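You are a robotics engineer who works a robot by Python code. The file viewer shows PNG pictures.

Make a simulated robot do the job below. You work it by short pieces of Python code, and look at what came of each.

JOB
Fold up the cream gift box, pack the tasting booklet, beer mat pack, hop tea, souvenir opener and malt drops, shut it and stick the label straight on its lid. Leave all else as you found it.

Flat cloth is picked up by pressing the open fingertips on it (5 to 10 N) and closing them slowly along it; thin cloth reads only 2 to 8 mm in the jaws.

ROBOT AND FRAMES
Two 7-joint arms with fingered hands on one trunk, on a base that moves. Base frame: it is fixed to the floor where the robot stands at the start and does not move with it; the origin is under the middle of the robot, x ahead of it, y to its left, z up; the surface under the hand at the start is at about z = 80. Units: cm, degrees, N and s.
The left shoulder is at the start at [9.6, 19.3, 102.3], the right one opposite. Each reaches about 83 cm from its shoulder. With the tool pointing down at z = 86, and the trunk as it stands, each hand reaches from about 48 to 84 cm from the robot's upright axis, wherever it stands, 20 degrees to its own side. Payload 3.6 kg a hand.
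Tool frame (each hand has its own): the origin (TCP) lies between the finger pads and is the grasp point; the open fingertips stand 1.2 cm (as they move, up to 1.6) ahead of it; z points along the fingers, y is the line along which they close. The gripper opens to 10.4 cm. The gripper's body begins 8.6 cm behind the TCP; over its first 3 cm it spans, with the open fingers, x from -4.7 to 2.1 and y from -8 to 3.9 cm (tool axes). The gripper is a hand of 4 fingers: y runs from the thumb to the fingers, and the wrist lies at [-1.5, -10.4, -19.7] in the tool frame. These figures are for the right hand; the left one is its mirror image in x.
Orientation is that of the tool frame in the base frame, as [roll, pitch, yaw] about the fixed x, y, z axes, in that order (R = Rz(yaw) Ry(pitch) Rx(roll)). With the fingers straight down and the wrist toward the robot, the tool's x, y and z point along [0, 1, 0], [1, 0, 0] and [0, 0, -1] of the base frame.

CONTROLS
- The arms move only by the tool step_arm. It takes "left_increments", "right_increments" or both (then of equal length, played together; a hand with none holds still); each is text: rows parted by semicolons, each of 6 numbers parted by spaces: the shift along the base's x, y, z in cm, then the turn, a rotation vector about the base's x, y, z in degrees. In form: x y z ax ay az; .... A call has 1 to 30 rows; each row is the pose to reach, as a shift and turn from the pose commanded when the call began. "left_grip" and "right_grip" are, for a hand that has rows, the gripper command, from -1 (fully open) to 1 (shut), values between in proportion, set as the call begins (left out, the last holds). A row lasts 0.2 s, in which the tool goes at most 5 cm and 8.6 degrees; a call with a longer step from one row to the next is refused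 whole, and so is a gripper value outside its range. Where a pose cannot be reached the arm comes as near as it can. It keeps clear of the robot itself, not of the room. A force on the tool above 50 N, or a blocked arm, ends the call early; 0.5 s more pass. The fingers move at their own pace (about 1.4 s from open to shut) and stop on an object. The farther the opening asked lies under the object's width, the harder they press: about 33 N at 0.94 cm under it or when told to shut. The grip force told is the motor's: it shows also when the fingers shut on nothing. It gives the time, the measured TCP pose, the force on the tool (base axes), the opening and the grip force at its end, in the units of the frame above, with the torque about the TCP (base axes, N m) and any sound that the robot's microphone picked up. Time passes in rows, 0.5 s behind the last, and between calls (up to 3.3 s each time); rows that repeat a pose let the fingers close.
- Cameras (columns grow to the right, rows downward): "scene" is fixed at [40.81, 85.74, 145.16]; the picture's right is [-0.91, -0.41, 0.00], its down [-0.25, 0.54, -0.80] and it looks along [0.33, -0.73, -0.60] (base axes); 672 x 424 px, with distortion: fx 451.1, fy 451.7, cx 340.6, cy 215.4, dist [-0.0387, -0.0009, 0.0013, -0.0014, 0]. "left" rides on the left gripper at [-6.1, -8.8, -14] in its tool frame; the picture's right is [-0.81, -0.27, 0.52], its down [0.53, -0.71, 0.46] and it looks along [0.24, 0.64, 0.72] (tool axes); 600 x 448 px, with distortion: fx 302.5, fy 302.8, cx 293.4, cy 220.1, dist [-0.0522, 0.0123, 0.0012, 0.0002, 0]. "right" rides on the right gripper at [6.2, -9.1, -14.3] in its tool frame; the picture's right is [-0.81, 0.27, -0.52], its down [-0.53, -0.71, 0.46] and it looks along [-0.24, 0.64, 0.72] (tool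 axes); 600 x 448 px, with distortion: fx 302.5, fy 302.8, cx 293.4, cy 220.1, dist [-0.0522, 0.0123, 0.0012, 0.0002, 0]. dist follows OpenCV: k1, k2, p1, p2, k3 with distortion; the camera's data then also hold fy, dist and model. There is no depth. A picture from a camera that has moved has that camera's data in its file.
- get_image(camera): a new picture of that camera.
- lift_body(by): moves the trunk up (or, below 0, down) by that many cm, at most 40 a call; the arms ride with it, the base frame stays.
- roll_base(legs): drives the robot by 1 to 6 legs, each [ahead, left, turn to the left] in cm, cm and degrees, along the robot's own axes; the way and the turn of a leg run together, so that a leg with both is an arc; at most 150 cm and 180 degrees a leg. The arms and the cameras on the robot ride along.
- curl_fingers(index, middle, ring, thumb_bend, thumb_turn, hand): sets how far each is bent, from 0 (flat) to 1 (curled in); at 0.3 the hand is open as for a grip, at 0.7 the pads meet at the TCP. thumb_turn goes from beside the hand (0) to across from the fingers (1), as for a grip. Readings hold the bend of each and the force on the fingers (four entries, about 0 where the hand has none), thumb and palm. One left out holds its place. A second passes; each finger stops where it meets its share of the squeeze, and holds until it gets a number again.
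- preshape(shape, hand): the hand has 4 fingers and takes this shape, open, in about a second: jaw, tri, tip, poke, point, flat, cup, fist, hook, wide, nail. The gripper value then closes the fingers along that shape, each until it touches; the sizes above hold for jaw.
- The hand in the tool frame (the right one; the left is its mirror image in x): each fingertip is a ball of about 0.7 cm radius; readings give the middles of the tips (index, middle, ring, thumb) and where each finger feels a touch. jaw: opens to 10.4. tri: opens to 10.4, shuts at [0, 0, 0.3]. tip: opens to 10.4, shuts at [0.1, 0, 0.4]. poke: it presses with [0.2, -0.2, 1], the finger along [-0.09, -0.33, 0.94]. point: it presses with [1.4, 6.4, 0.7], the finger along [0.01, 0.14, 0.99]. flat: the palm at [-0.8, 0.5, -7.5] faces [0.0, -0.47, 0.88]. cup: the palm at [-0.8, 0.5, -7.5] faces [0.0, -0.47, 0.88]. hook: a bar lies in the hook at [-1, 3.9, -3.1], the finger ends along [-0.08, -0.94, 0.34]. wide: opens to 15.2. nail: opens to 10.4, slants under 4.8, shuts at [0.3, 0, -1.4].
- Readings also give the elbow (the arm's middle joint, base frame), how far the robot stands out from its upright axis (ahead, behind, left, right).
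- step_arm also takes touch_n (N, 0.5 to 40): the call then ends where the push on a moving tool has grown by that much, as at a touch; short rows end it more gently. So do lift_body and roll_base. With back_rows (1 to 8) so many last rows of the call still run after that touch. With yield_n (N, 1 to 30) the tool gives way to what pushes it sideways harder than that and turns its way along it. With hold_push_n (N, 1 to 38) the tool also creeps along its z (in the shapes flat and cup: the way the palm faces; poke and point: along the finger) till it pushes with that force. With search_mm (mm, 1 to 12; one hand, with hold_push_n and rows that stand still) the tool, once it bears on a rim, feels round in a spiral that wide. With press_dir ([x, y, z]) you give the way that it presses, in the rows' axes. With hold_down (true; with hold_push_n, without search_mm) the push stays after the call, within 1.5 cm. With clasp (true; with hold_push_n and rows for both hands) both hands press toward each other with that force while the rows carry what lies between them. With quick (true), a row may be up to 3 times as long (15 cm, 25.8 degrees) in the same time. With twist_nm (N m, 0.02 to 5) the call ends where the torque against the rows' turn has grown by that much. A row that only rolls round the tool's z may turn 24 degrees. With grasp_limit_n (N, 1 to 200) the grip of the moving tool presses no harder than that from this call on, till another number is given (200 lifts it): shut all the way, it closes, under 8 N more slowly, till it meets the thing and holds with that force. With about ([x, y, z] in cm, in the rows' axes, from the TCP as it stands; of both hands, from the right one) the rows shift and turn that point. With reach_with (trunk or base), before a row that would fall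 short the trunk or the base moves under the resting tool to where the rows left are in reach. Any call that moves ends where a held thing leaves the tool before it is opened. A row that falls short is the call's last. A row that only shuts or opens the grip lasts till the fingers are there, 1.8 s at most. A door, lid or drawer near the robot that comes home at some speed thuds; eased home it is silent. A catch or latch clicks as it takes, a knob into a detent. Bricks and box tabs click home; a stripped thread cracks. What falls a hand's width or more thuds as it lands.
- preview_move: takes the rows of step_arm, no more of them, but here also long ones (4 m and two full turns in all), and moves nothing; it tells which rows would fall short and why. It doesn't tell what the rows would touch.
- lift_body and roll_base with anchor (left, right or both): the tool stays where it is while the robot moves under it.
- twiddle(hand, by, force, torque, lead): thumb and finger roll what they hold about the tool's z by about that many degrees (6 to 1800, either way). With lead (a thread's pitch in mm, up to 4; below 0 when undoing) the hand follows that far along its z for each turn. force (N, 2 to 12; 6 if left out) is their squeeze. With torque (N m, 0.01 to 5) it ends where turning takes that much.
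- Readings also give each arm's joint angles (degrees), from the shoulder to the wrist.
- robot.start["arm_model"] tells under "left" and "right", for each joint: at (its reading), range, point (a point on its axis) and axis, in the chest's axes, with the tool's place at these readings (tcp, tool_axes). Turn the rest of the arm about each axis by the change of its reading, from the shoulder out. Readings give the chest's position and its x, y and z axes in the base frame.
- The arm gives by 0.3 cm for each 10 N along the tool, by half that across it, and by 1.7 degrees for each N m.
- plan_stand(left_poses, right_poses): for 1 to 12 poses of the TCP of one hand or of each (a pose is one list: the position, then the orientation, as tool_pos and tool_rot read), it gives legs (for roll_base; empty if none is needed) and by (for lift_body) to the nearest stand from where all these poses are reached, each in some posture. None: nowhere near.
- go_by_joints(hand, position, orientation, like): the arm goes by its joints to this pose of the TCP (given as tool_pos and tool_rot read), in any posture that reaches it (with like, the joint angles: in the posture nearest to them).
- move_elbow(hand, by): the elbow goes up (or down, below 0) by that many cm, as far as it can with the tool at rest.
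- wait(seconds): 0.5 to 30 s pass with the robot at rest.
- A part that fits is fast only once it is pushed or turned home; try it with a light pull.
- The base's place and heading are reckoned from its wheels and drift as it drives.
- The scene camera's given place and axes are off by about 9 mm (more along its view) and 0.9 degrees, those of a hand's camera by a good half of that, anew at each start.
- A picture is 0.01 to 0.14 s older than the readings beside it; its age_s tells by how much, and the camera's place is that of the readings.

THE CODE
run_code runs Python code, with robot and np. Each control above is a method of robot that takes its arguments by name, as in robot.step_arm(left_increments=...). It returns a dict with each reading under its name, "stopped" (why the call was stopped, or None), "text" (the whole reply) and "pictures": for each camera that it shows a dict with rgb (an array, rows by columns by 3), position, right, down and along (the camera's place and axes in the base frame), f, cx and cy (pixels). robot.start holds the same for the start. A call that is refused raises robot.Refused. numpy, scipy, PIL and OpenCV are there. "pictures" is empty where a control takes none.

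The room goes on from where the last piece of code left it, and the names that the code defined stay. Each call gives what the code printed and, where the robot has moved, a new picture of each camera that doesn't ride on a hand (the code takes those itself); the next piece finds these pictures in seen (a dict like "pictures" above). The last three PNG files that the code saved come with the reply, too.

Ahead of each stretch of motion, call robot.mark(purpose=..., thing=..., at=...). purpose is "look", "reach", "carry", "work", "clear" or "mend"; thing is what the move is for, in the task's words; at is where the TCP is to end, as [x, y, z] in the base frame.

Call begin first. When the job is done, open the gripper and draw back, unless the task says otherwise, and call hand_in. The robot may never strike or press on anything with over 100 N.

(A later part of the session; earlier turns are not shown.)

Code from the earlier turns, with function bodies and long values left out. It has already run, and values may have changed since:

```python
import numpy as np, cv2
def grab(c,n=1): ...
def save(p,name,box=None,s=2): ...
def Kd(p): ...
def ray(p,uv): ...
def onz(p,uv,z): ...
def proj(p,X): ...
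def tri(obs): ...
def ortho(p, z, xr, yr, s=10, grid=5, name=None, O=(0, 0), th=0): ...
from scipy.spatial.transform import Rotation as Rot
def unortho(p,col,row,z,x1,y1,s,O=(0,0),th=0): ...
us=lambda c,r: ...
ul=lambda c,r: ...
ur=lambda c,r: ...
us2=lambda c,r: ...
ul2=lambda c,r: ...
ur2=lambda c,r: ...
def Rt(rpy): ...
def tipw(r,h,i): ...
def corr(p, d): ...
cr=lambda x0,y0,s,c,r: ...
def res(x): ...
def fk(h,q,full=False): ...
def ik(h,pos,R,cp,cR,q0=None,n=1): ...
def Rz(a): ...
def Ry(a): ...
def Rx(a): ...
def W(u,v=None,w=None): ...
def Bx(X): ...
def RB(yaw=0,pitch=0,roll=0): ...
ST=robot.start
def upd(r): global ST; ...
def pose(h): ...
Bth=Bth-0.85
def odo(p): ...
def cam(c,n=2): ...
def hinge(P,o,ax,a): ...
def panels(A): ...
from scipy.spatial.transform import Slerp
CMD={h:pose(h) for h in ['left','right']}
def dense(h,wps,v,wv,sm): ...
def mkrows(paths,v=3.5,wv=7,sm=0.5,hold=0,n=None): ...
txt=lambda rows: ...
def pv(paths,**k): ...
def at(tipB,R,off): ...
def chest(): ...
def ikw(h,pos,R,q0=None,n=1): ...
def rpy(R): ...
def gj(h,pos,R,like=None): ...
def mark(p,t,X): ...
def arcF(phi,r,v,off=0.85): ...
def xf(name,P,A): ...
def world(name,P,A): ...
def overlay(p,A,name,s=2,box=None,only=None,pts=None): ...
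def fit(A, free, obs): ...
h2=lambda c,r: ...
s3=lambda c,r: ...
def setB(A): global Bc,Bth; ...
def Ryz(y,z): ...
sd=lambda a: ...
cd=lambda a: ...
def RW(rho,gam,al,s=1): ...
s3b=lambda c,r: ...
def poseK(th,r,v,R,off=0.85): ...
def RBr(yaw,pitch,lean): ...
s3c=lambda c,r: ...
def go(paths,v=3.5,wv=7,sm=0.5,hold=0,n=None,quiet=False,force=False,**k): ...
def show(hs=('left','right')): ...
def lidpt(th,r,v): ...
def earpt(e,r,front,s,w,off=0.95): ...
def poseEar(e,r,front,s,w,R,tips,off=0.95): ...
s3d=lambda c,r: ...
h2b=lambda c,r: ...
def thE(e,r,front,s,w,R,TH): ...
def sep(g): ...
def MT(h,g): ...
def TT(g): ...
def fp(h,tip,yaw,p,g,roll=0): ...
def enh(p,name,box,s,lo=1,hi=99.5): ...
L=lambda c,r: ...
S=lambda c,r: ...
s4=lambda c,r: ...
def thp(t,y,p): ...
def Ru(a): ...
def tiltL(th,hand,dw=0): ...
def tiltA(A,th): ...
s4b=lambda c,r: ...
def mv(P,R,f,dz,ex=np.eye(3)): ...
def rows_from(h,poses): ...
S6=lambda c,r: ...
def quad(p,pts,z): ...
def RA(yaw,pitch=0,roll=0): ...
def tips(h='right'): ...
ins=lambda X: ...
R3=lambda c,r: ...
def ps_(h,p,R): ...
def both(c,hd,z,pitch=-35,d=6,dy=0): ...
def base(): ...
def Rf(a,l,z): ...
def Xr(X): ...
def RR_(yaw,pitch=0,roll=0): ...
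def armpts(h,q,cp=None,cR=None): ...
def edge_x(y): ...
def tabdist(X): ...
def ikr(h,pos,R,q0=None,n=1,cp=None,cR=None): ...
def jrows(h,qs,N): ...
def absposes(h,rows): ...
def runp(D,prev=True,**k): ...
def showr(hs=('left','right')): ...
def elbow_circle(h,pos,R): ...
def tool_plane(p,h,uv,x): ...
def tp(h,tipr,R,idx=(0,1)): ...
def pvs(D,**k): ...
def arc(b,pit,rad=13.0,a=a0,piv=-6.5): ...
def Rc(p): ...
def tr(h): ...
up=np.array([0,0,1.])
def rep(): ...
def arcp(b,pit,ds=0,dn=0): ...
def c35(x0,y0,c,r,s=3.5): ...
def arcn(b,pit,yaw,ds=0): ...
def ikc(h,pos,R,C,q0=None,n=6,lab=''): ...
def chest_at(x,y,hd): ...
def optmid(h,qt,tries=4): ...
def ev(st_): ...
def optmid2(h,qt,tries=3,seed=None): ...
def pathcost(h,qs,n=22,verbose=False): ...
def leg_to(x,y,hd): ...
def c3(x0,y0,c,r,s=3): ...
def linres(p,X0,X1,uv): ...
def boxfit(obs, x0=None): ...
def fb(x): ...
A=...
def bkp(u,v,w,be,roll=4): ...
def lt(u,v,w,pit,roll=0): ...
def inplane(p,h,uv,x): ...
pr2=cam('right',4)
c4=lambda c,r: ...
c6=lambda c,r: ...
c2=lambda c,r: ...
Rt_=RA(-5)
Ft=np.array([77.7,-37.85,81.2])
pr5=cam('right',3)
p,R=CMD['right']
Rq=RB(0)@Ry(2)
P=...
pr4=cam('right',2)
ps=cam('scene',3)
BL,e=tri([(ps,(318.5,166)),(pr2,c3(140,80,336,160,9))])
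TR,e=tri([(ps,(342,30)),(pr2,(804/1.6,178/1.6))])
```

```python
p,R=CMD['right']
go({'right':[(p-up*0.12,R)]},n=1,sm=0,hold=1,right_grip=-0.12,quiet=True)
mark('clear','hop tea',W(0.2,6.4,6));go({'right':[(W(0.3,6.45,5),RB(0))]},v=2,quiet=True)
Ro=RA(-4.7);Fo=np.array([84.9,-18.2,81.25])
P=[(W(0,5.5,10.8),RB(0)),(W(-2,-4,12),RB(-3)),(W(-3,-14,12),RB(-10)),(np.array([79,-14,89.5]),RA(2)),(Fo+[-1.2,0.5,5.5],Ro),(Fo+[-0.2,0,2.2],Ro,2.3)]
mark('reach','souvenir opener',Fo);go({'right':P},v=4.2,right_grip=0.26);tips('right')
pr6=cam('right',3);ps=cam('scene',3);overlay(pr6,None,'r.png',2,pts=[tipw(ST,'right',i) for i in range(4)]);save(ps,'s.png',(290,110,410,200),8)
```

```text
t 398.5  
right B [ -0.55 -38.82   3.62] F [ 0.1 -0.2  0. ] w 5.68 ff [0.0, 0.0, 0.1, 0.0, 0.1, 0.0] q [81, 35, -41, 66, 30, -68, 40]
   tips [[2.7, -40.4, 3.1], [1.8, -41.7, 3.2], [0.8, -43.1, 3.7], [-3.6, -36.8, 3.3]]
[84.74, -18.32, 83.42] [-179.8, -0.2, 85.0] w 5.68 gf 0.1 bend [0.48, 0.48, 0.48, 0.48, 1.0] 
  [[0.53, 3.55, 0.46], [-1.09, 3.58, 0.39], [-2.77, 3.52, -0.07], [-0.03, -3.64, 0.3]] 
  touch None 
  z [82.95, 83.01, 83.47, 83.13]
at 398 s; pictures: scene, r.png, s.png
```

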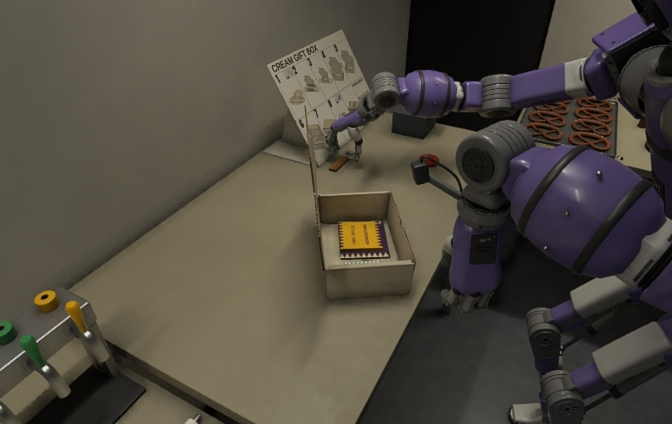

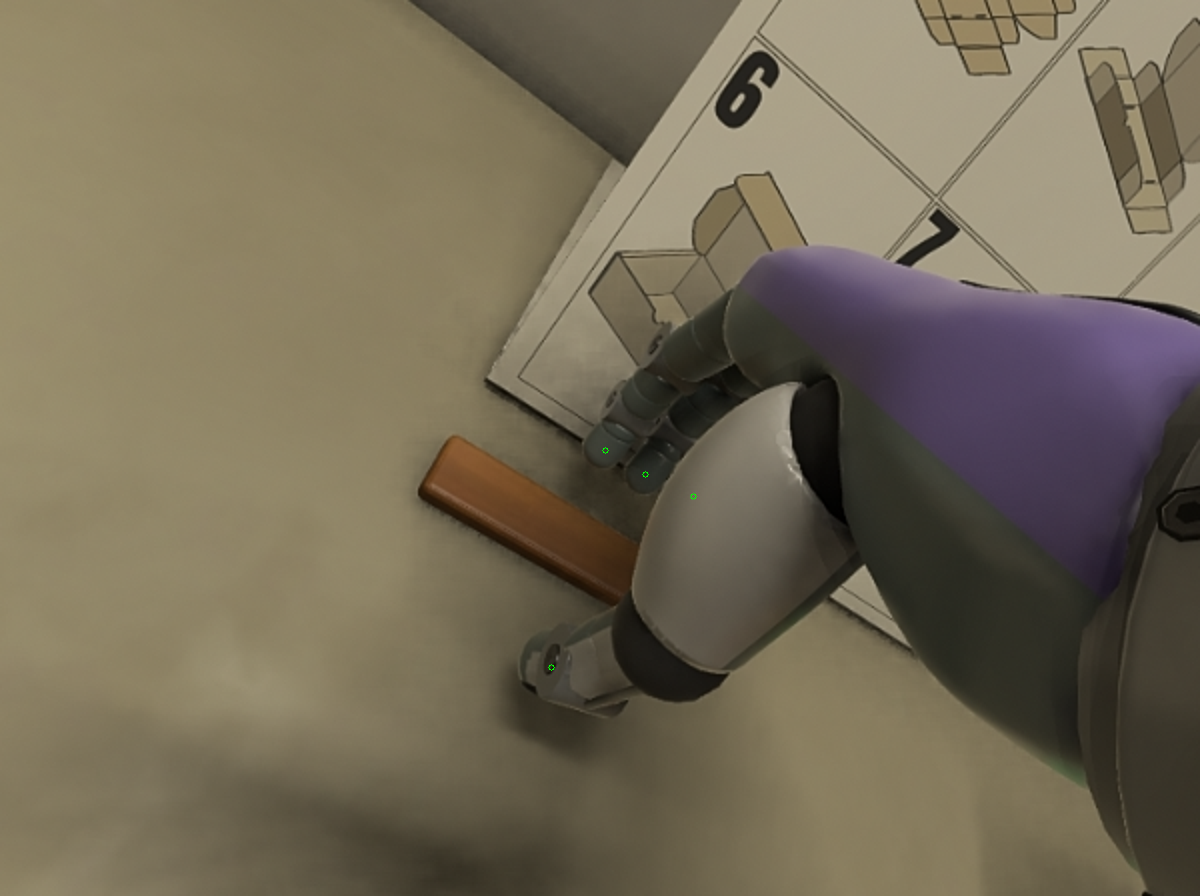

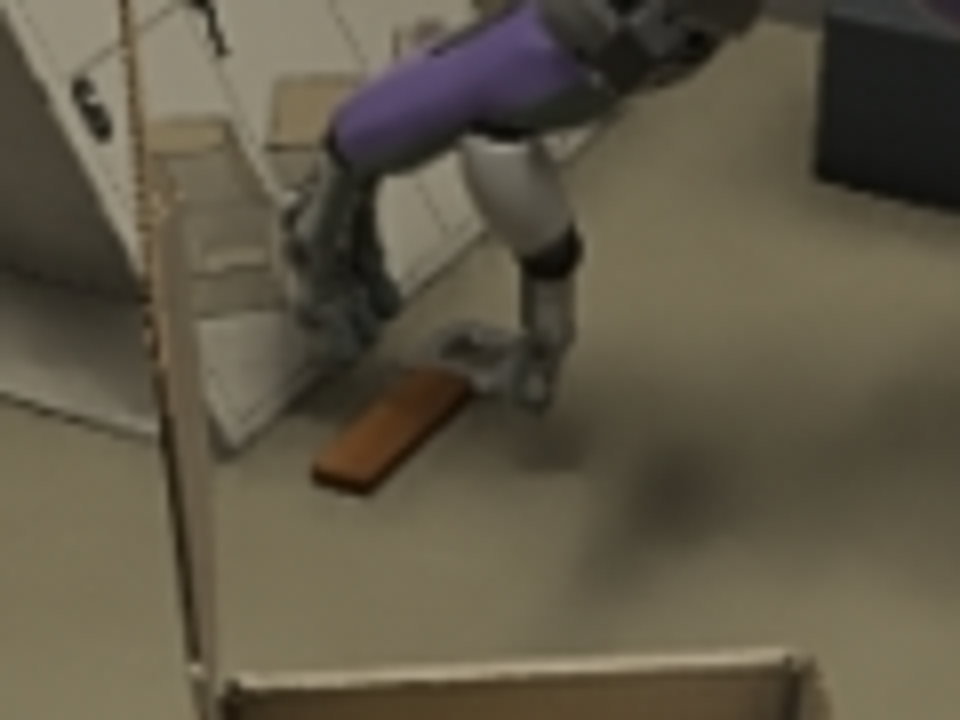

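```python
print([((onz(pr6,c2(*uv),80.85)[0]-Fo)@Ro).round(2).tolist() for uv in [(455,434),(638,541),(423,485),(628,598)]],'card',((onz(pr6,c2(487,379),80.3)[0]-Fo)@Ro).round(2))
far=((onz(pr6,c2(638,541),80.85)[0]-Fo)@Ro)[1];assert far<2.6
Rg=Ro@Ry(3)
go({'right':[(Fo+[0.0,0,0.08],Rg)]},n=4,sm=0,hold=2,hold_push_n=1.5);tips('right')
p=CMD['right'][0]+up*0.08;CMD['right']=pose('right')
go({'right':[(p,Rg)]},n=1,sm=0,quiet=True)
upd(robot.step_arm(right_increments='0 0 0 0 0 0',right_grip=1,grasp_limit_n=14));show(['right']);tips('right')
pr4=cam('right',2);overlay(pr4,None,'r.png',3,(170,150,400,448),pts=[tipw(ST,'right',i) for i in range(4)])
```

```text
[[4.63, 2.32, 0.4], [-2.74, 2.49, 0.4], [4.69, 0.14, 0.4], [-2.95, 0.32, 0.4]] card [4.59 5.5  0.95]
right off by 0.18 0.3
t 399.8  
right B [ -0.34 -38.8    1.35] F [0.1 0.2 2.9] w 5.64 ff [0.0, 3.4, 0.0, 0.1, 0.0, 0.0] q [80, 34, -40, 63, 31, -63, 39]
   tips [[2.9, -40.3, 0.9], [1.9, -41.6, 1.0], [1.0, -43.1, 1.3], [-3.4, -36.8, 1.0]]
[84.91, -18.2, 81.15] [-180.0, -3.0, 85.0] w 5.64 gf 0.0 bend [0.48, 0.49, 0.48, 0.48, 1.0] 
  [[0.53, 3.55, 0.46], [-1.1, 3.47, 0.28], [-2.77, 3.52, -0.07], [-0.03, -3.64, 0.3]] 
  touch [None, [-1.49, 3.4, 1.1], None, None] 
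  z [80.72, 80.81, 81.07, 80.85]
t 401.9  
right B [ -0.45 -38.91   1.46] F [ 0.8 -1.1  3.3] w 1.73 ff [0.7, 1.7, 0.6, 0.0, 1.8, 0.0] q [80, 34, -40, 63, 31, -63, 39]
   tips [[1.2, -39.3, 1.0], [0.2, -40.7, 1.0], [-0.9, -42.0, 1.2], [-2.2, -37.7, 1.1]]
[84.87, -18.35, 81.26] [-179.6, -2.8, 84.9] w 1.73 gf 0.1 bend [0.63, 0.63, 0.64, 0.62, 1.0] 
  [[0.58, 1.56, 0.46], [-1.08, 1.55, 0.42], [-2.82, 1.42, 0.16], [-0.02, -2.1, 0.42]] 
  touch [[0.59, 1.01, 0.5], [-1.56, 1.32, 1.1], [-2.73, 0.78, 0.08], [0.09, -1.74, 0.58]] 
  z [80.82, 80.78, 80.95, 80.85]
at 402 s; pictures: scene, r.png
```

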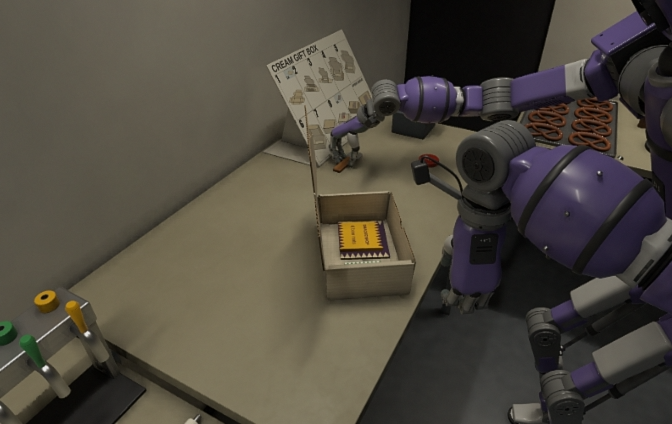

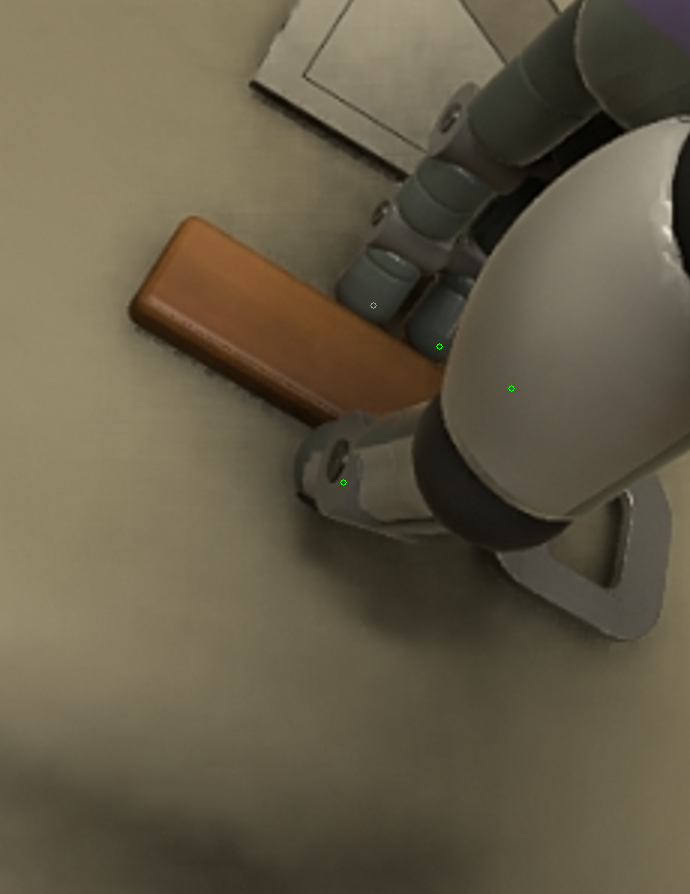

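```python
p,R=CMD['right'];mark('carry','souvenir opener',W(0.3,4.6,3.2))
rows=np.vstack([np.zeros((1,6)),mkrows({'right':[(p+[-0.1,0,0.8],R,0.6),(p+[-1.2,0.3,2.8],R,1.5)]})['right']])
upd(robot.step_arm(right_increments=txt(rows)));CMD['right']=(p+[-1.2,0.3,2.8],R);show(['right']);tips('right')
pr4=cam('right',2);overlay(pr4,None,'r.png',3,(170,150,400,448),pts=[tipw(ST,'right',i) for i in range(4)])
```

```text
t 403.1  
right B [ -1.49 -37.97   4.16] F [ 0.4  0.  -0.8] w 1.68 ff [9.4, 3.6, 2.0, 0.1, 14.9, 0.1] q [79, 37, -39, 70, 31, -69, 41]
   tips [[0.1, -38.1, 3.8], [-1.0, -39.7, 3.8], [-2.0, -40.9, 4.0], [-3.0, -36.8, 3.9]]
[83.5, -18.03, 83.96] [-179.6, -2.8, 84.9] w 1.68 gf 13.6 bend [0.64, 0.65, 0.66, 0.62, 1.0] 
  [[0.75, 1.36, 0.38], [-1.17, 1.4, 0.33], [-2.69, 1.24, -0.01], [0.15, -1.88, 0.29]] 
  touch [[0.74, 0.97, 0.41], [-1.09, 0.87, 0.28], [-2.78, 0.79, 0.0], [0.01, -1.46, 0.31]] 
  z [83.61, 83.56, 83.83, 83.69]
at 403 s; pictures: scene, r.png
```

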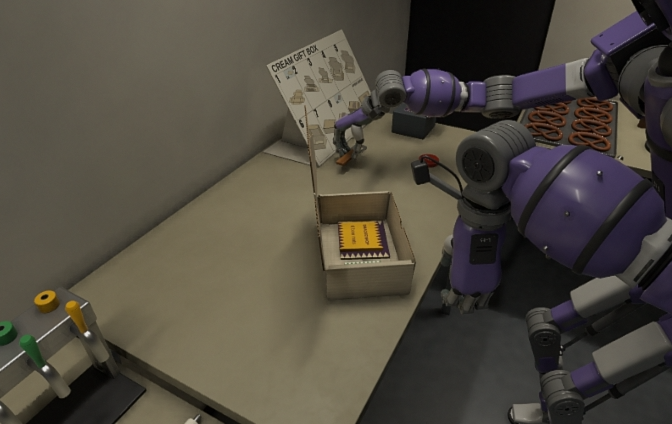

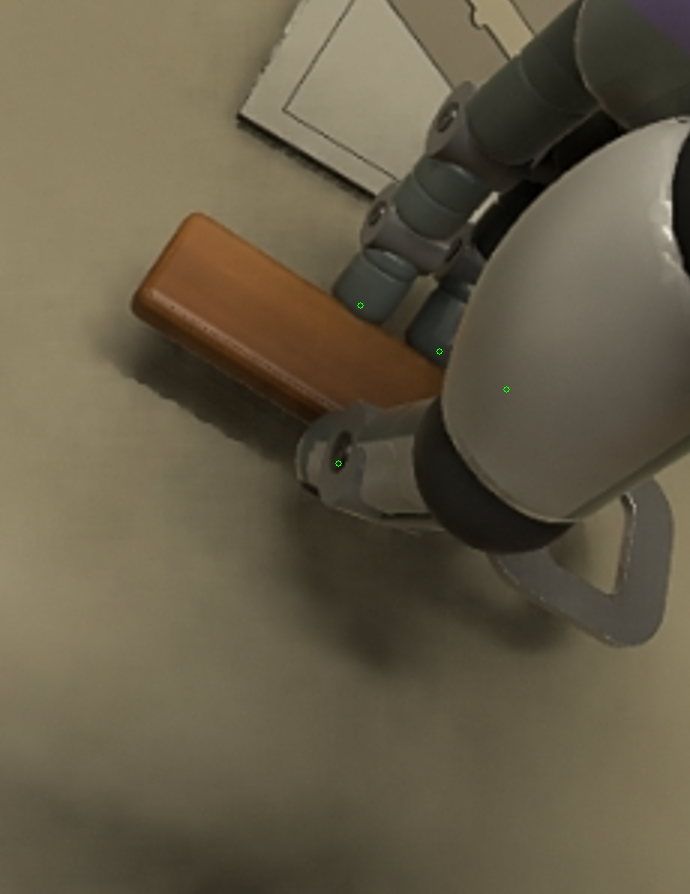

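```python
Rq=RB(0)@Ry(3)
P=[(np.array([79.5,-15,90]),RA(4)@Ry(3)),(W(-2,-16,11.8),RB(-8)@Ry(3)),(W(-0.3,-2,11.4),Rq),(W(0.3,3.9,9),Rq,2.8),(W(0.5,4.3,4.6),Rq,2.5),(W(0.5,4.3,3.3),Rq,0.8)]
go({'right':P},v=3.8,sm=0.45);tips('right')
pr4=cam('right',2);overlay(pr4,A,'r.png',2,only=['base'])
```

```text
t 407.2  
right B [0.49 4.31 3.15] F [-0.1 -0.5 -0.7] w 1.68 ff [9.3, 3.6, 1.9, 0.0, 14.8, 0.1] q [82, 2, -59, 75, 22, -74, 46]
   tips [[1.9, 5.1, 2.8], [1.9, 3.2, 2.7], [1.7, 1.6, 3.0], [-1.4, 4.5, 2.9]]
[64.74, 19.91, 82.95] [-179.7, -3.2, 118.9] w 1.68 gf 13.5 bend [0.64, 0.65, 0.66, 0.62, 1.0] 
  [[0.75, 1.36, 0.38], [-1.17, 1.4, 0.33], [-2.69, 1.24, -0.01], [0.15, -1.88, 0.29]] 
  touch [[0.73, 1.01, 0.42], [-1.07, 0.87, 0.28], [-2.71, 0.79, 0.16], [0.01, -1.37, 0.29]] 
  z [82.61, 82.55, 82.8, 82.68]
at 407 s; pictures: scene, r.png
```

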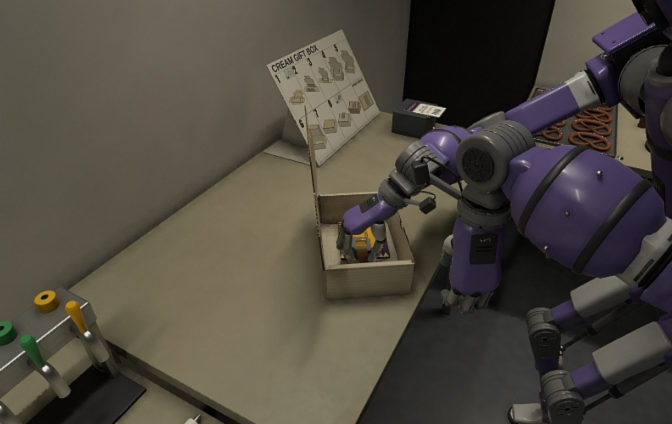

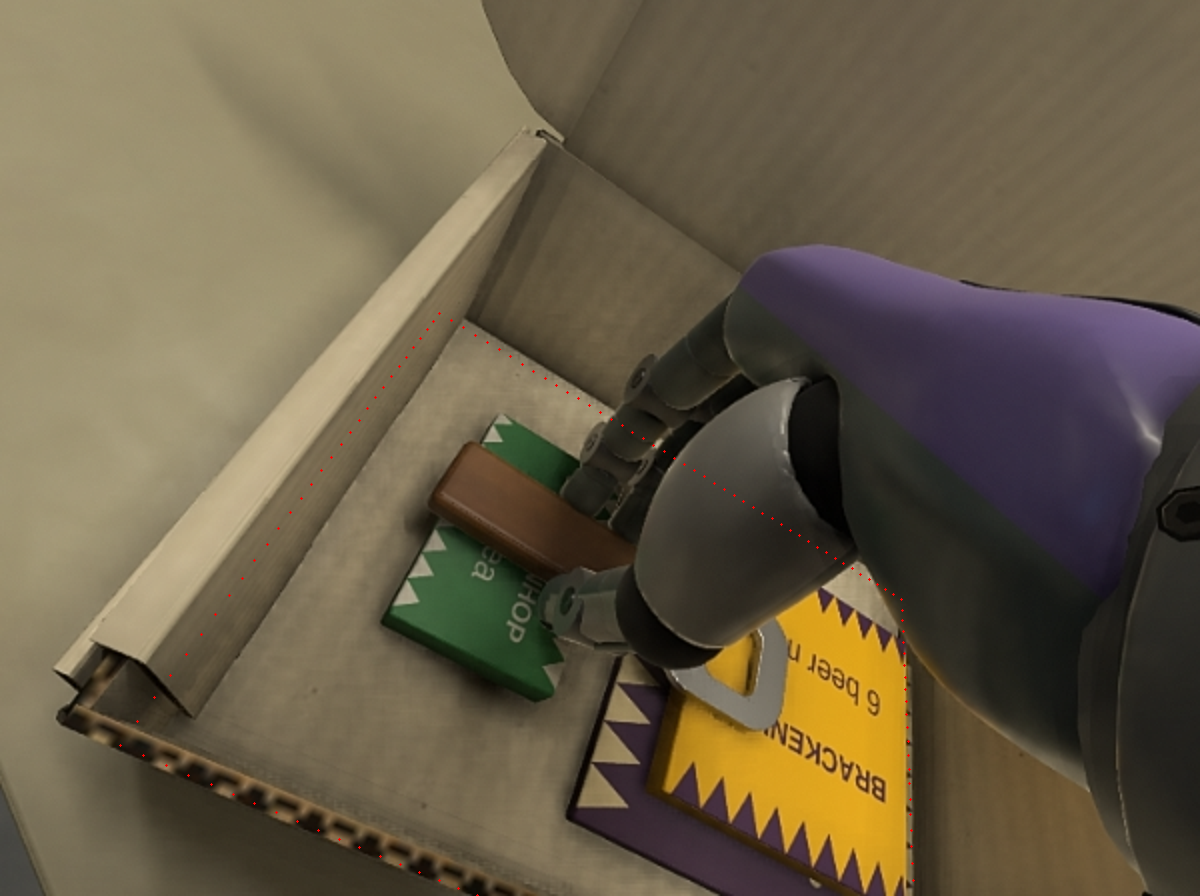

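```python
p,R=CMD['right']
go({'right':[(p-up*0.15,R)]},n=1,sm=0,hold=1,right_grip=0.5,quiet=True)
mark('clear','souvenir opener',W(0.3,4.3,6));go({'right':[(W(0.3,4.3,5.6),RB(0))]},v=2,quiet=True)
Rn=RA(8);Fn=np.array([63.2,-29.4,81.25])+Rn[:,0]*0.45
P=[(W(-0.2,3,10.8),RB(0)),(W(-3,-8,11.6),RB(-3)),(np.array([65,-16,90]),RA(15)),(Fn+[0.2,1.5,6],Rn),(Fn+[0,0,2.5],Rn,2.5)]
mark('reach','malt drops',Fn);go({'right':P},v=4.2,right_grip=0.0);tips('right')
pr7=cam('right',3);pl7=cam('left',2);overlay(pr7,None,'r.png',2,pts=[tipw(ST,'right',i) for i in range(4)]+[np.array([63.2+2.9*np.cos(a),-29.4+2.9*np.sin(a),81.1]) for a in np.arange(0,6.28,.5)]);save(pl7,'l.png',(380,240,600,448),4)
```

```text
t 412.5  
right B [-24.87 -37.61   3.76] F [-0.4  0.9 -0.2] w 7.59 ff [0.0, 0.1, 0.1, 0.0, 0.0, 0.1] q [35, 86, -29, 122, 41, -49, 60]
   tips [[-20.5, -38.7, 3.4], [-21.0, -40.2, 3.3], [-21.6, -41.8, 3.7], [-29.2, -36.0, 3.5]]
[62.88, -29.05, 83.56] [-179.9, -0.2, 98.1] w 7.59 gf 0.1 bend [0.41, 0.41, 0.41, 0.41, 0.99] 
  [[0.55, 4.46, 0.38], [-1.02, 4.56, 0.4], [-2.7, 4.58, 0.01], [-0.08, -4.62, 0.28]] 
  touch None 
  z [83.17, 83.15, 83.53, 83.29]
at 413 s; pictures: scene, r.png, l.png
```

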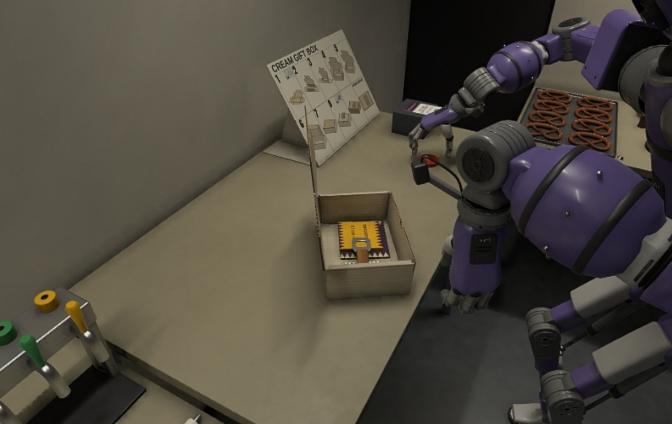

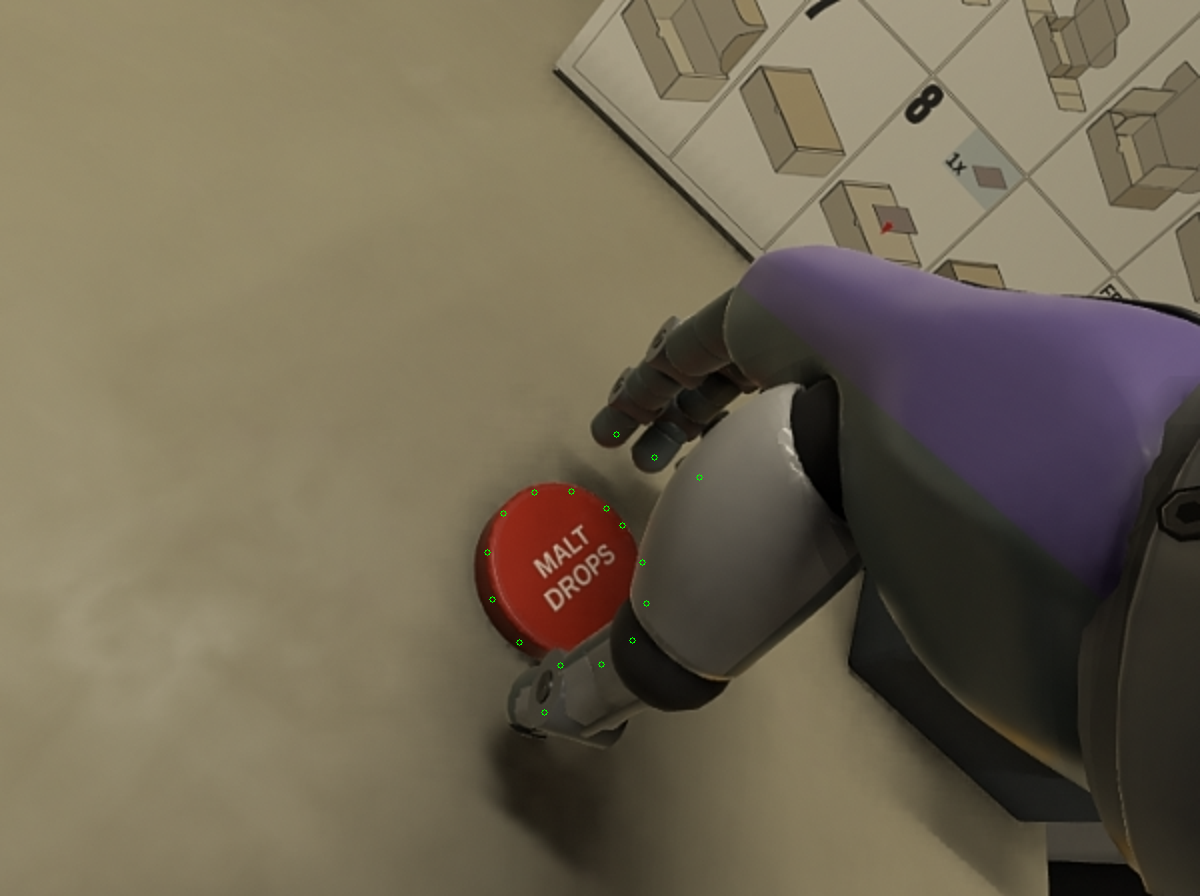

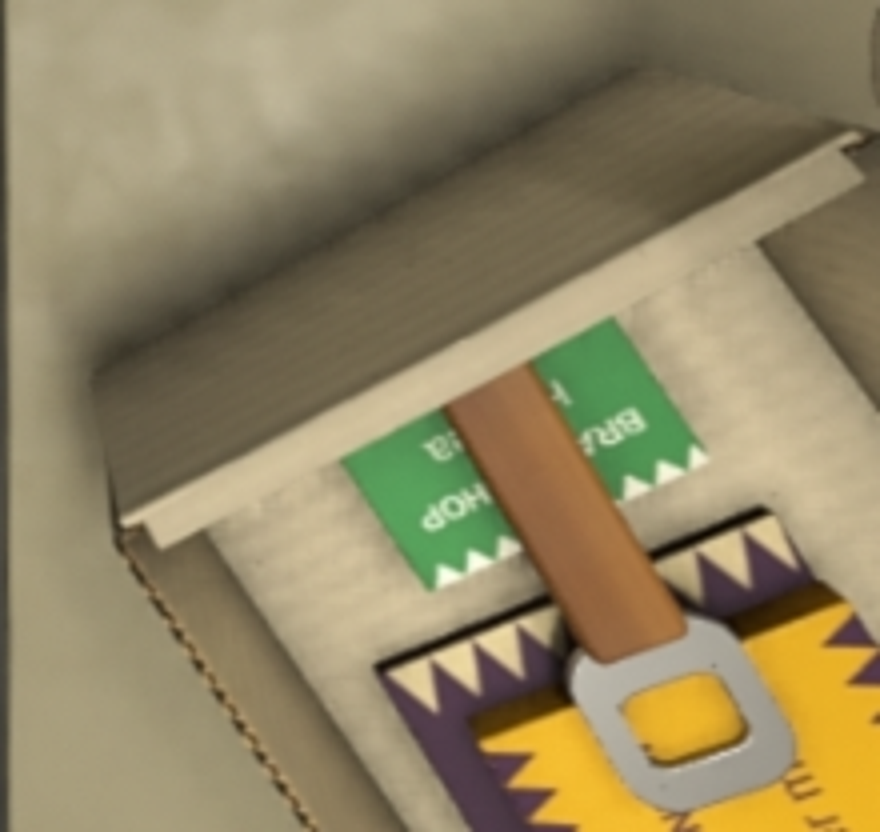

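```python
Rg=Rn@Ry(2);G=Fn+[0.3,0.05,0.15]
go({'right':[(G,Rg)]},v=1.4,quiet=True);show(['right'])
upd(robot.step_arm(right_increments='0 0 0 0 0 0',right_grip=1,grasp_limit_n=12));show(['right']);tips('right')
pr4=cam('right',2);overlay(pr4,None,'r.png',3,(170,150,400,448),pts=[tipw(ST,'right',i) for i in range(4)])
```

```text
t 413.3  
right B [-24.56 -37.67   1.43] F [-0.3  0.3 -0.4] w 7.59 ff [0.0, 0.0, 0.1, 0.1, 0.1, 0.1] q [34, 83, -30, 118, 39, -46, 60]
   tips [[-20.2, -38.8, 1.1], [-20.7, -40.3, 1.0], [-21.3, -41.8, 1.3], [-28.9, -36.0, 1.2]]
t 414.8  
right B [-24.57 -37.66   1.46] F [-0.5  0.2  0.8] w 5.18 ff [1.3, 0.6, 0.0, 0.0, 2.2, 0.0] q [34, 83, -30, 118, 39, -46, 60]
   tips [[-21.5, -38.3, 1.0], [-21.9, -39.9, 1.0], [-23.2, -41.1, 1.5], [-27.9, -36.3, 1.2]]
[63.17, -28.95, 81.26] [-179.8, -1.9, 97.5] w 5.18 gf 12.4 bend [0.52, 0.5, 0.56, 0.49, 1.0] 
  [[0.54, 3.05, 0.43], [-1.15, 3.29, 0.39], [-2.7, 2.52, -0.09], [0.0, -3.62, 0.27]] 
  touch [[0.4, 2.46, 0.46], [-0.87, 2.77, 0.51], None, [0.03, -2.9, 0.38]] 
  z [80.84, 80.82, 81.25, 81.0]
at 415 s; pictures: scene, r.png
```

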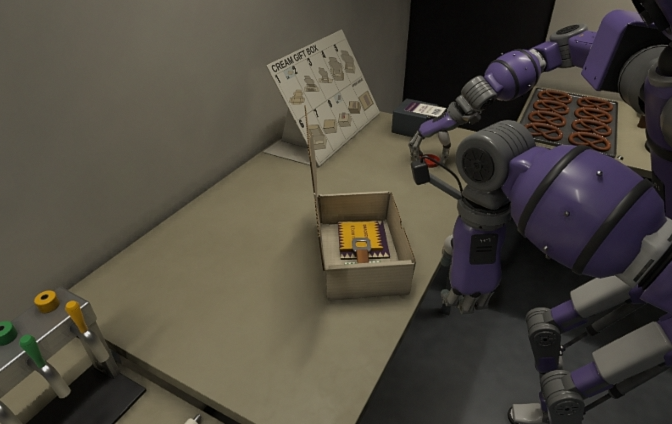

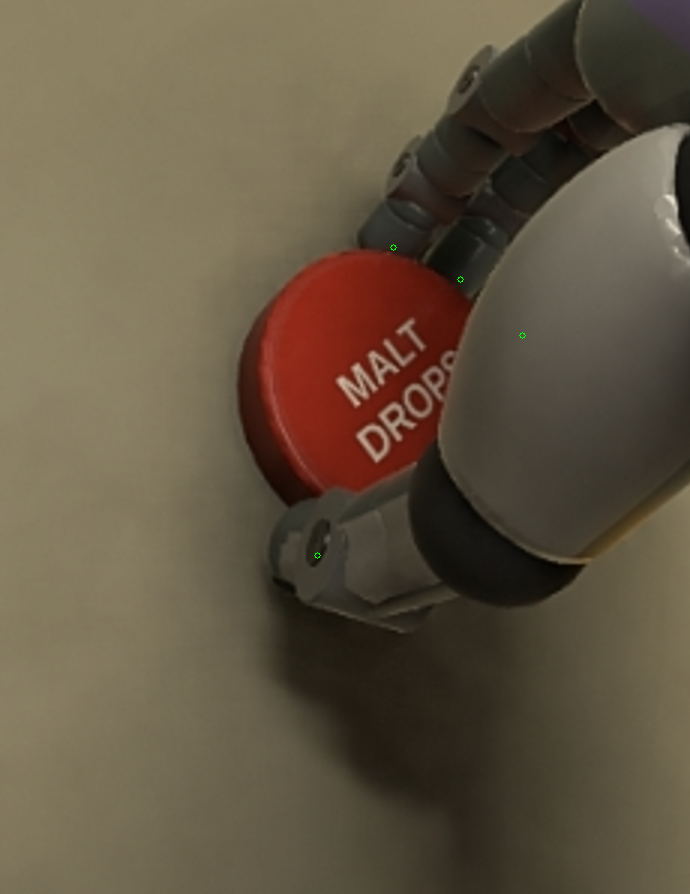

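```python
p,R=CMD['right'];Rq=RB(0)@Ry(2)
P=[(p+[0,0,1.2],R,0.6),(p+[0.5,2.5,5.5],R),(np.array([66.5,-13,91]),RA(20)@Ry(2)),(W(-1,-11.5,11.7),Rq),(W(0.2,-6.5,10.6),Rq,2.6),(W(0.4,-6.0,7.5),Rq,2.3),(W(0.5,-6.0,4.6),Rq,2.3),(W(0.5,-6.0,3.5),Rq,0.8)]
mark('carry','malt drops',P[-1][0]);go({'right':P},v=3.6,sm=0.45);tips('right')
pr4=cam('right',2);overlay(pr4,A,'r.png',2,only=['base'])
```

```text
t 419.3  
right B [ 0.47 -6.02  3.38] F [-0.5 -0.2  0.8] w 4.77 ff [7.0, 5.2, 0.3, 0.1, 11.8, 0.1] q [80, 15, -54, 82, 27, -73, 38]
   tips [[3.5, -5.5, 3.0], [3.6, -7.2, 3.0], [3.0, -8.8, 3.3], [-2.9, -5.9, 3.1]]
[69.73, 10.86, 83.18] [-179.9, -2.1, 118.6] w 4.77 gf 12.1 bend [0.53, 0.51, 0.57, 0.51, 1.0] 
  [[0.54, 3.0, 0.38], [-1.18, 3.17, 0.33], [-2.73, 2.6, 0.01], [0.04, -3.35, 0.31]] 
  touch [[0.46, 2.45, 0.44], [-1.03, 2.73, 0.42], [-2.39, 2.02, 0.11], [-0.11, -2.91, 0.36]] 
  z [82.81, 82.8, 83.07, 82.88]
at 419 s; pictures: scene, r.png
```

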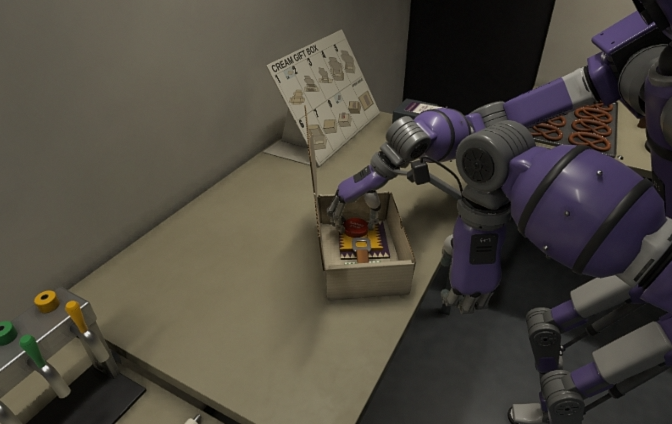

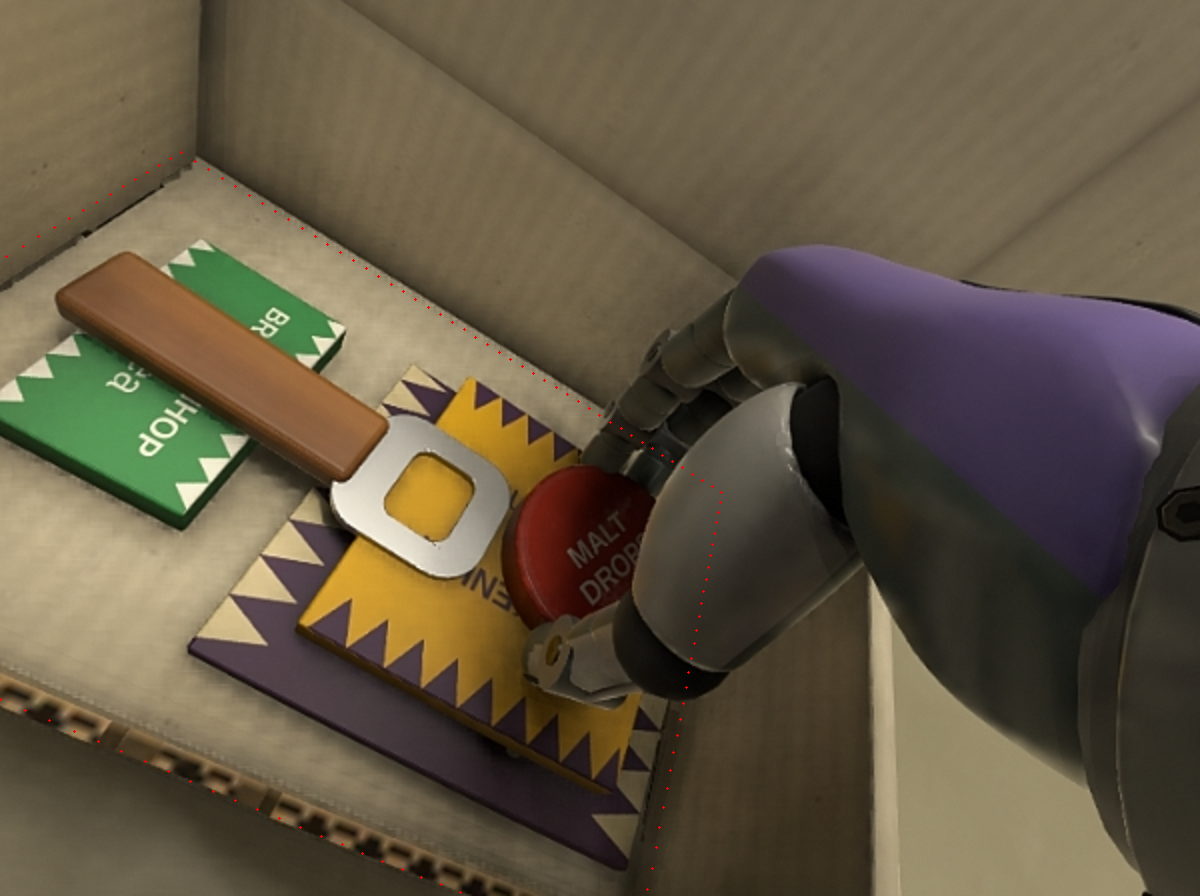

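```python
uh,vh,wh=np.eye(3)
def Bv(x): return Rz(Bth)@np.array(x,float)
FT=np.array([0.01,0.14,0.99]);FT/=np.linalg.norm(FT)
def Rfing(h,f,n):
    # hand whose index runs along f (box axes) with its pad facing n
    ft=FT*[1 if h=='right' else -1,1,1];nt=np.array([0,-ft[2],ft[1]]);nt/=np.linalg.norm(nt)
    f=np.array(f,float);f/=np.linalg.norm(f);n=np.array(n,float);n=n-f*(n@f);n/=np.linalg.norm(n)
    return Rz(Bth)@np.c_[f,n,np.cross(f,n)]@np.c_[ft,nt,np.cross(ft,nt)].T
def Rw(h,g,e):
    sg=1 if h=='left' else -1;g,e=np.radians([g,e])
    return Rfing(h,[np.cos(g)*np.cos(e),-sg*np.sin(g)*np.cos(e),-np.sin(e)],[-np.sin(g),-sg*np.cos(g),0])
IX={'right':np.array([1.4,6.3,0.0]),'left':np.array([-1.4,6.3,0.0])}
def ip(h,Bp,R): return (W(*Bp)-R@IX[h],R)
C=chest()
for h,sg in (('right',-1),('left',1)):
    q=np.array(ST[h+'_joint angles'])
    for lab,Bp,g,e in [('pre',(5,sg*22,20),28,25),('start',(11,sg*17.5,18),28,20),('mid',(3,sg*14.5,18),32,20),('in',(4,sg*11.3,18),60,25),('end',(-2.6,sg*11.3,11),64,35)]:
        q=ikc(h,*ip(h,Bp,Rw(h,g,e)),C,q0=q,n=1,lab=lab)
pl7=cam('left',3);ps=cam('scene',3);overlay(ps,A,'s.png',6,(280,90,420,300),only=['lid','wL','wR','tuck','K']);overlay(pl7,A,'l.png',2,only=['lid','wL','wR','tuck','K'])
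```

```text
pre right q [ 57.  21. -19. 110.  12. -63.  97.] err 0.0 mg 34 elb [ 41. -28.  91.] wr [ 58. -11. 107.]
start right q [ 62.  13. -26.  95.   2. -50. 103.] err 0.0 mg 36 elb [ 42. -23.  92.] wr [ 61.  -5. 103.]
mid right q [ 49.  16. -24. 115.   4. -56. 100.] err 0.0 mg 29 elb [ 37. -26.  88.] wr [ 54.  -7. 103.]
in right q [ 65.  36. -35. 103.  54. -43.  73.] err 0.0 mg 41 elb [ 43. -34.  96.] wr [ 61. -13. 105.]
end right q [ 56.  44. -36. 112.  52. -45.  71.] err 0.0 mg 32 elb [ 40. -38.  96.] wr [ 57. -15. 101.]
pre left q [ 44.  28. -15. 130.  -9. -81. 116.] err 0.03 mg 14 elb [17. 31. 90.] wr [ 39.  23. 107.]
start left q [ 47.  11. -12. 113. -20. -64. 110.] err 0.0 mg 31 elb [22. 23. 88.] wr [ 46.  22. 103.]
mid left q [ 36.  10. -17. 129. -23. -69. 109.] err 0.0 mg 15 elb [17. 21. 86.] wr [ 40.  17. 103.]
in left q [ 39.  29.  -9. 126.  23. -60.  90.] err 0.0 mg 18 elb [15. 31. 89.] wr [ 39.  27. 105.]
end left q [ 27.  32. -11. 133.  20. -62.  87.] err 0.0 mg 11 elb [ 9. 30. 89.] wr [ 35.  24. 101.]
at 419 s; pictures: s.png, l.png
```

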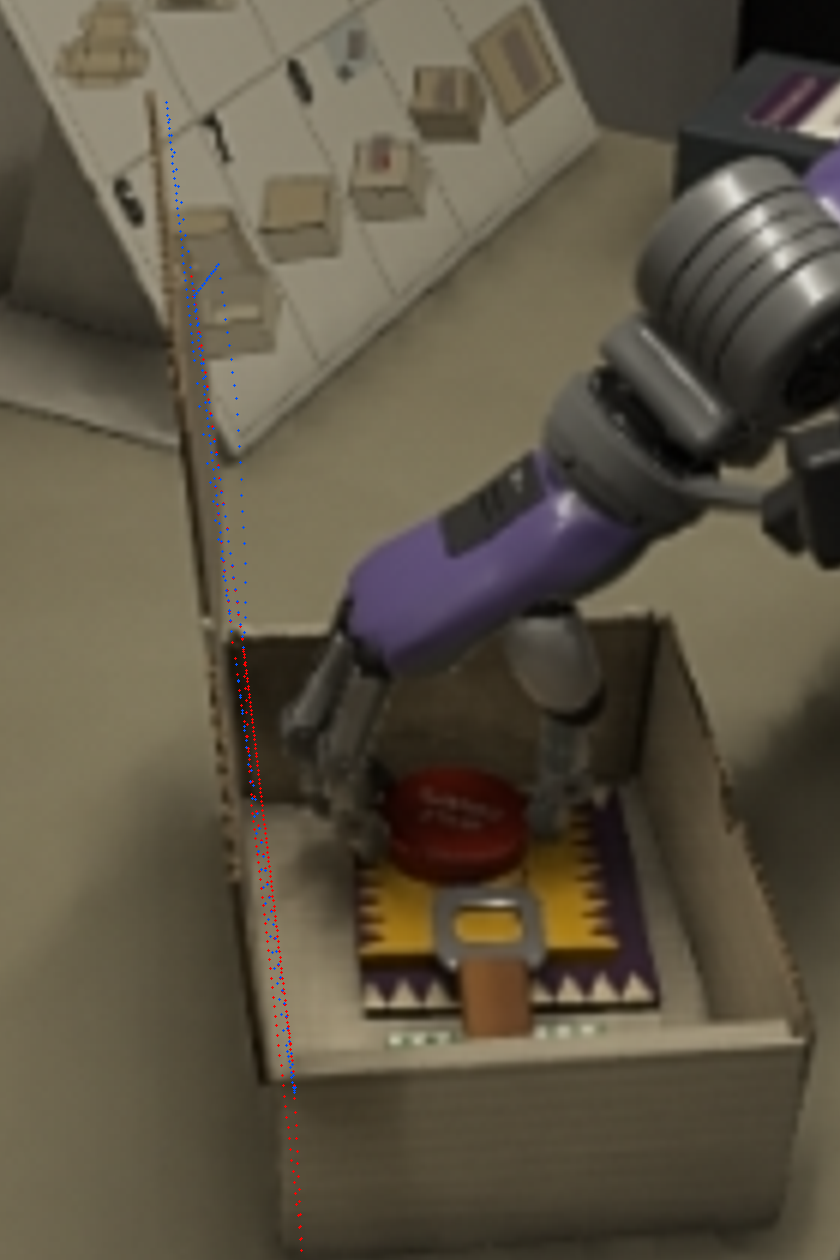

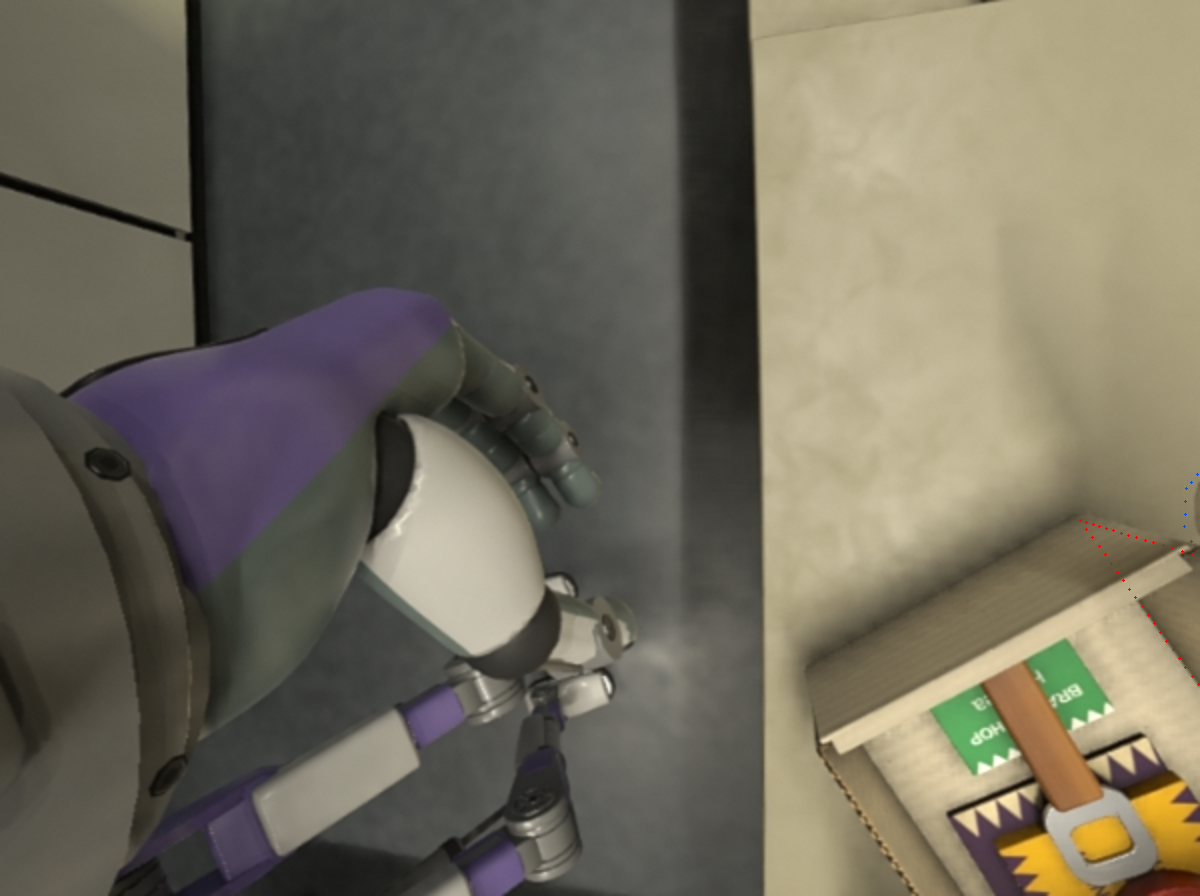

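```python
p,R=CMD['right']
mark('clear','malt drops',W(0,-6,11))
go({'right':[(p-up*0.08,R)]},n=1,sm=0,hold=1,right_grip=0.12,quiet=True)
PRe=ip('right',(4.5,-20.5,19.5),Rw('right',28,22));PLe=ip('left',(4.5,20.5,19.5),Rw('left',28,22))
sl=Slerp([0,1],Rot.from_matrix([RB(0),PRe[1]]))
PR=[(W(0.3,-6,5.5),Rq,2),(W(-0.8,-6.5,11.5),RB(0),4),(W(-2.5,-11,16),sl(0.35).as_matrix()),PRe]
PL=[(CMD['left'][0]+up*0.5,CMD['left'][1],0.15),PLe]
pv({'right':PR,'left':PL},v=4,wv=8)
mark('reach','cream gift box',PRe[0]);go({'right':PR,'left':PL},v=4,wv=8)
upd(robot.preshape(shape='point',hand='right'));upd(robot.preshape(shape='point',hand='left'));tips('right');tips('left');print(ST['right_elbow'],ST['left_elbow'])
pl8=cam('left',3);pr8=cam('right',3);overlay(pr8,A,'r.png',2,only=['lid','wL','wR','tuck','K']);overlay(pl8,A,'l.png',2,only=['lid','wL','wR','tuck','K'])
```

```text
{'right': 15, 'left': 15} every row is in reach
left fingertips at the last pose, as now bent (base frame): [[60.0, 32.1, 98.7], [59.3, 32.1, 97.1], [58.3, 32.2, 95.7], [59.1, 27.3, 98.4]]
right fingertips at the last pose, as now bent (base frame): [[78.1, 1.1, 98.4], [77.9, 0.5, 96.8], [77.4, -0.3, 95.5], [70.6, 4.4, 98.3]]
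t 425.0  
right B [  0.19 -15.61  18.46] F [-0.2 -0.2 -0.8] w 6.76 ff [0.0, 0.0, 0.0, 0.0, 0.0, 0.0] q [53, 17, -17, 112, 9, -60, 95]
   tips [[2.9, -18.6, 18.6], [2.4, -18.9, 17.0], [1.7, -19.4, 15.8], [-2.0, -12.2, 18.6]]
left B [ 0.59 15.58 18.67] F [-0.3  1.   0.1] w 3.49 ff [0.0, 0.1, 0.0, 0.1, 0.1, 0.1] q [90, 60, -79, 130, -1, -85, 169]
   tips [[2.5, 17.2, 18.9], [1.9, 17.5, 17.4], [1.0, 18.1, 16.0], [-0.6, 13.3, 18.7]]
[74.13, 2.33, 98.27] [-171.2, -67.5, 56.6] w 9.59 gf 0.1 bend [0.29, 1.0, 1.0, 1.0, 0.87] 
  [[1.31, 6.4, 0.08], [-1.06, -0.68, -5.7], [-2.5, -0.94, -6.33], [1.74, 3.16, -2.74]] 
  touch None 
  z [99.08, 99.49, 98.41, 100.73]
[59.35, 29.81, 98.46] [-171.9, 67.1, -178.9] w 0.0 gf 0.1 bend [0.27, 0.97, 0.97, 1.0, 0.62] 
  [[-1.37, 6.37, -0.12], [0.9, -0.8, -5.33], [2.56, -0.93, -5.87], [-1.9, 3.25, -2.73]] 
  touch None 
  z [99.42, 99.73, 98.41, 101.08]
[38.78, -26.36, 89.29] [20.14, 43.18, 107.2]
at 428 s; pictures: scene, r.png, l.png
```

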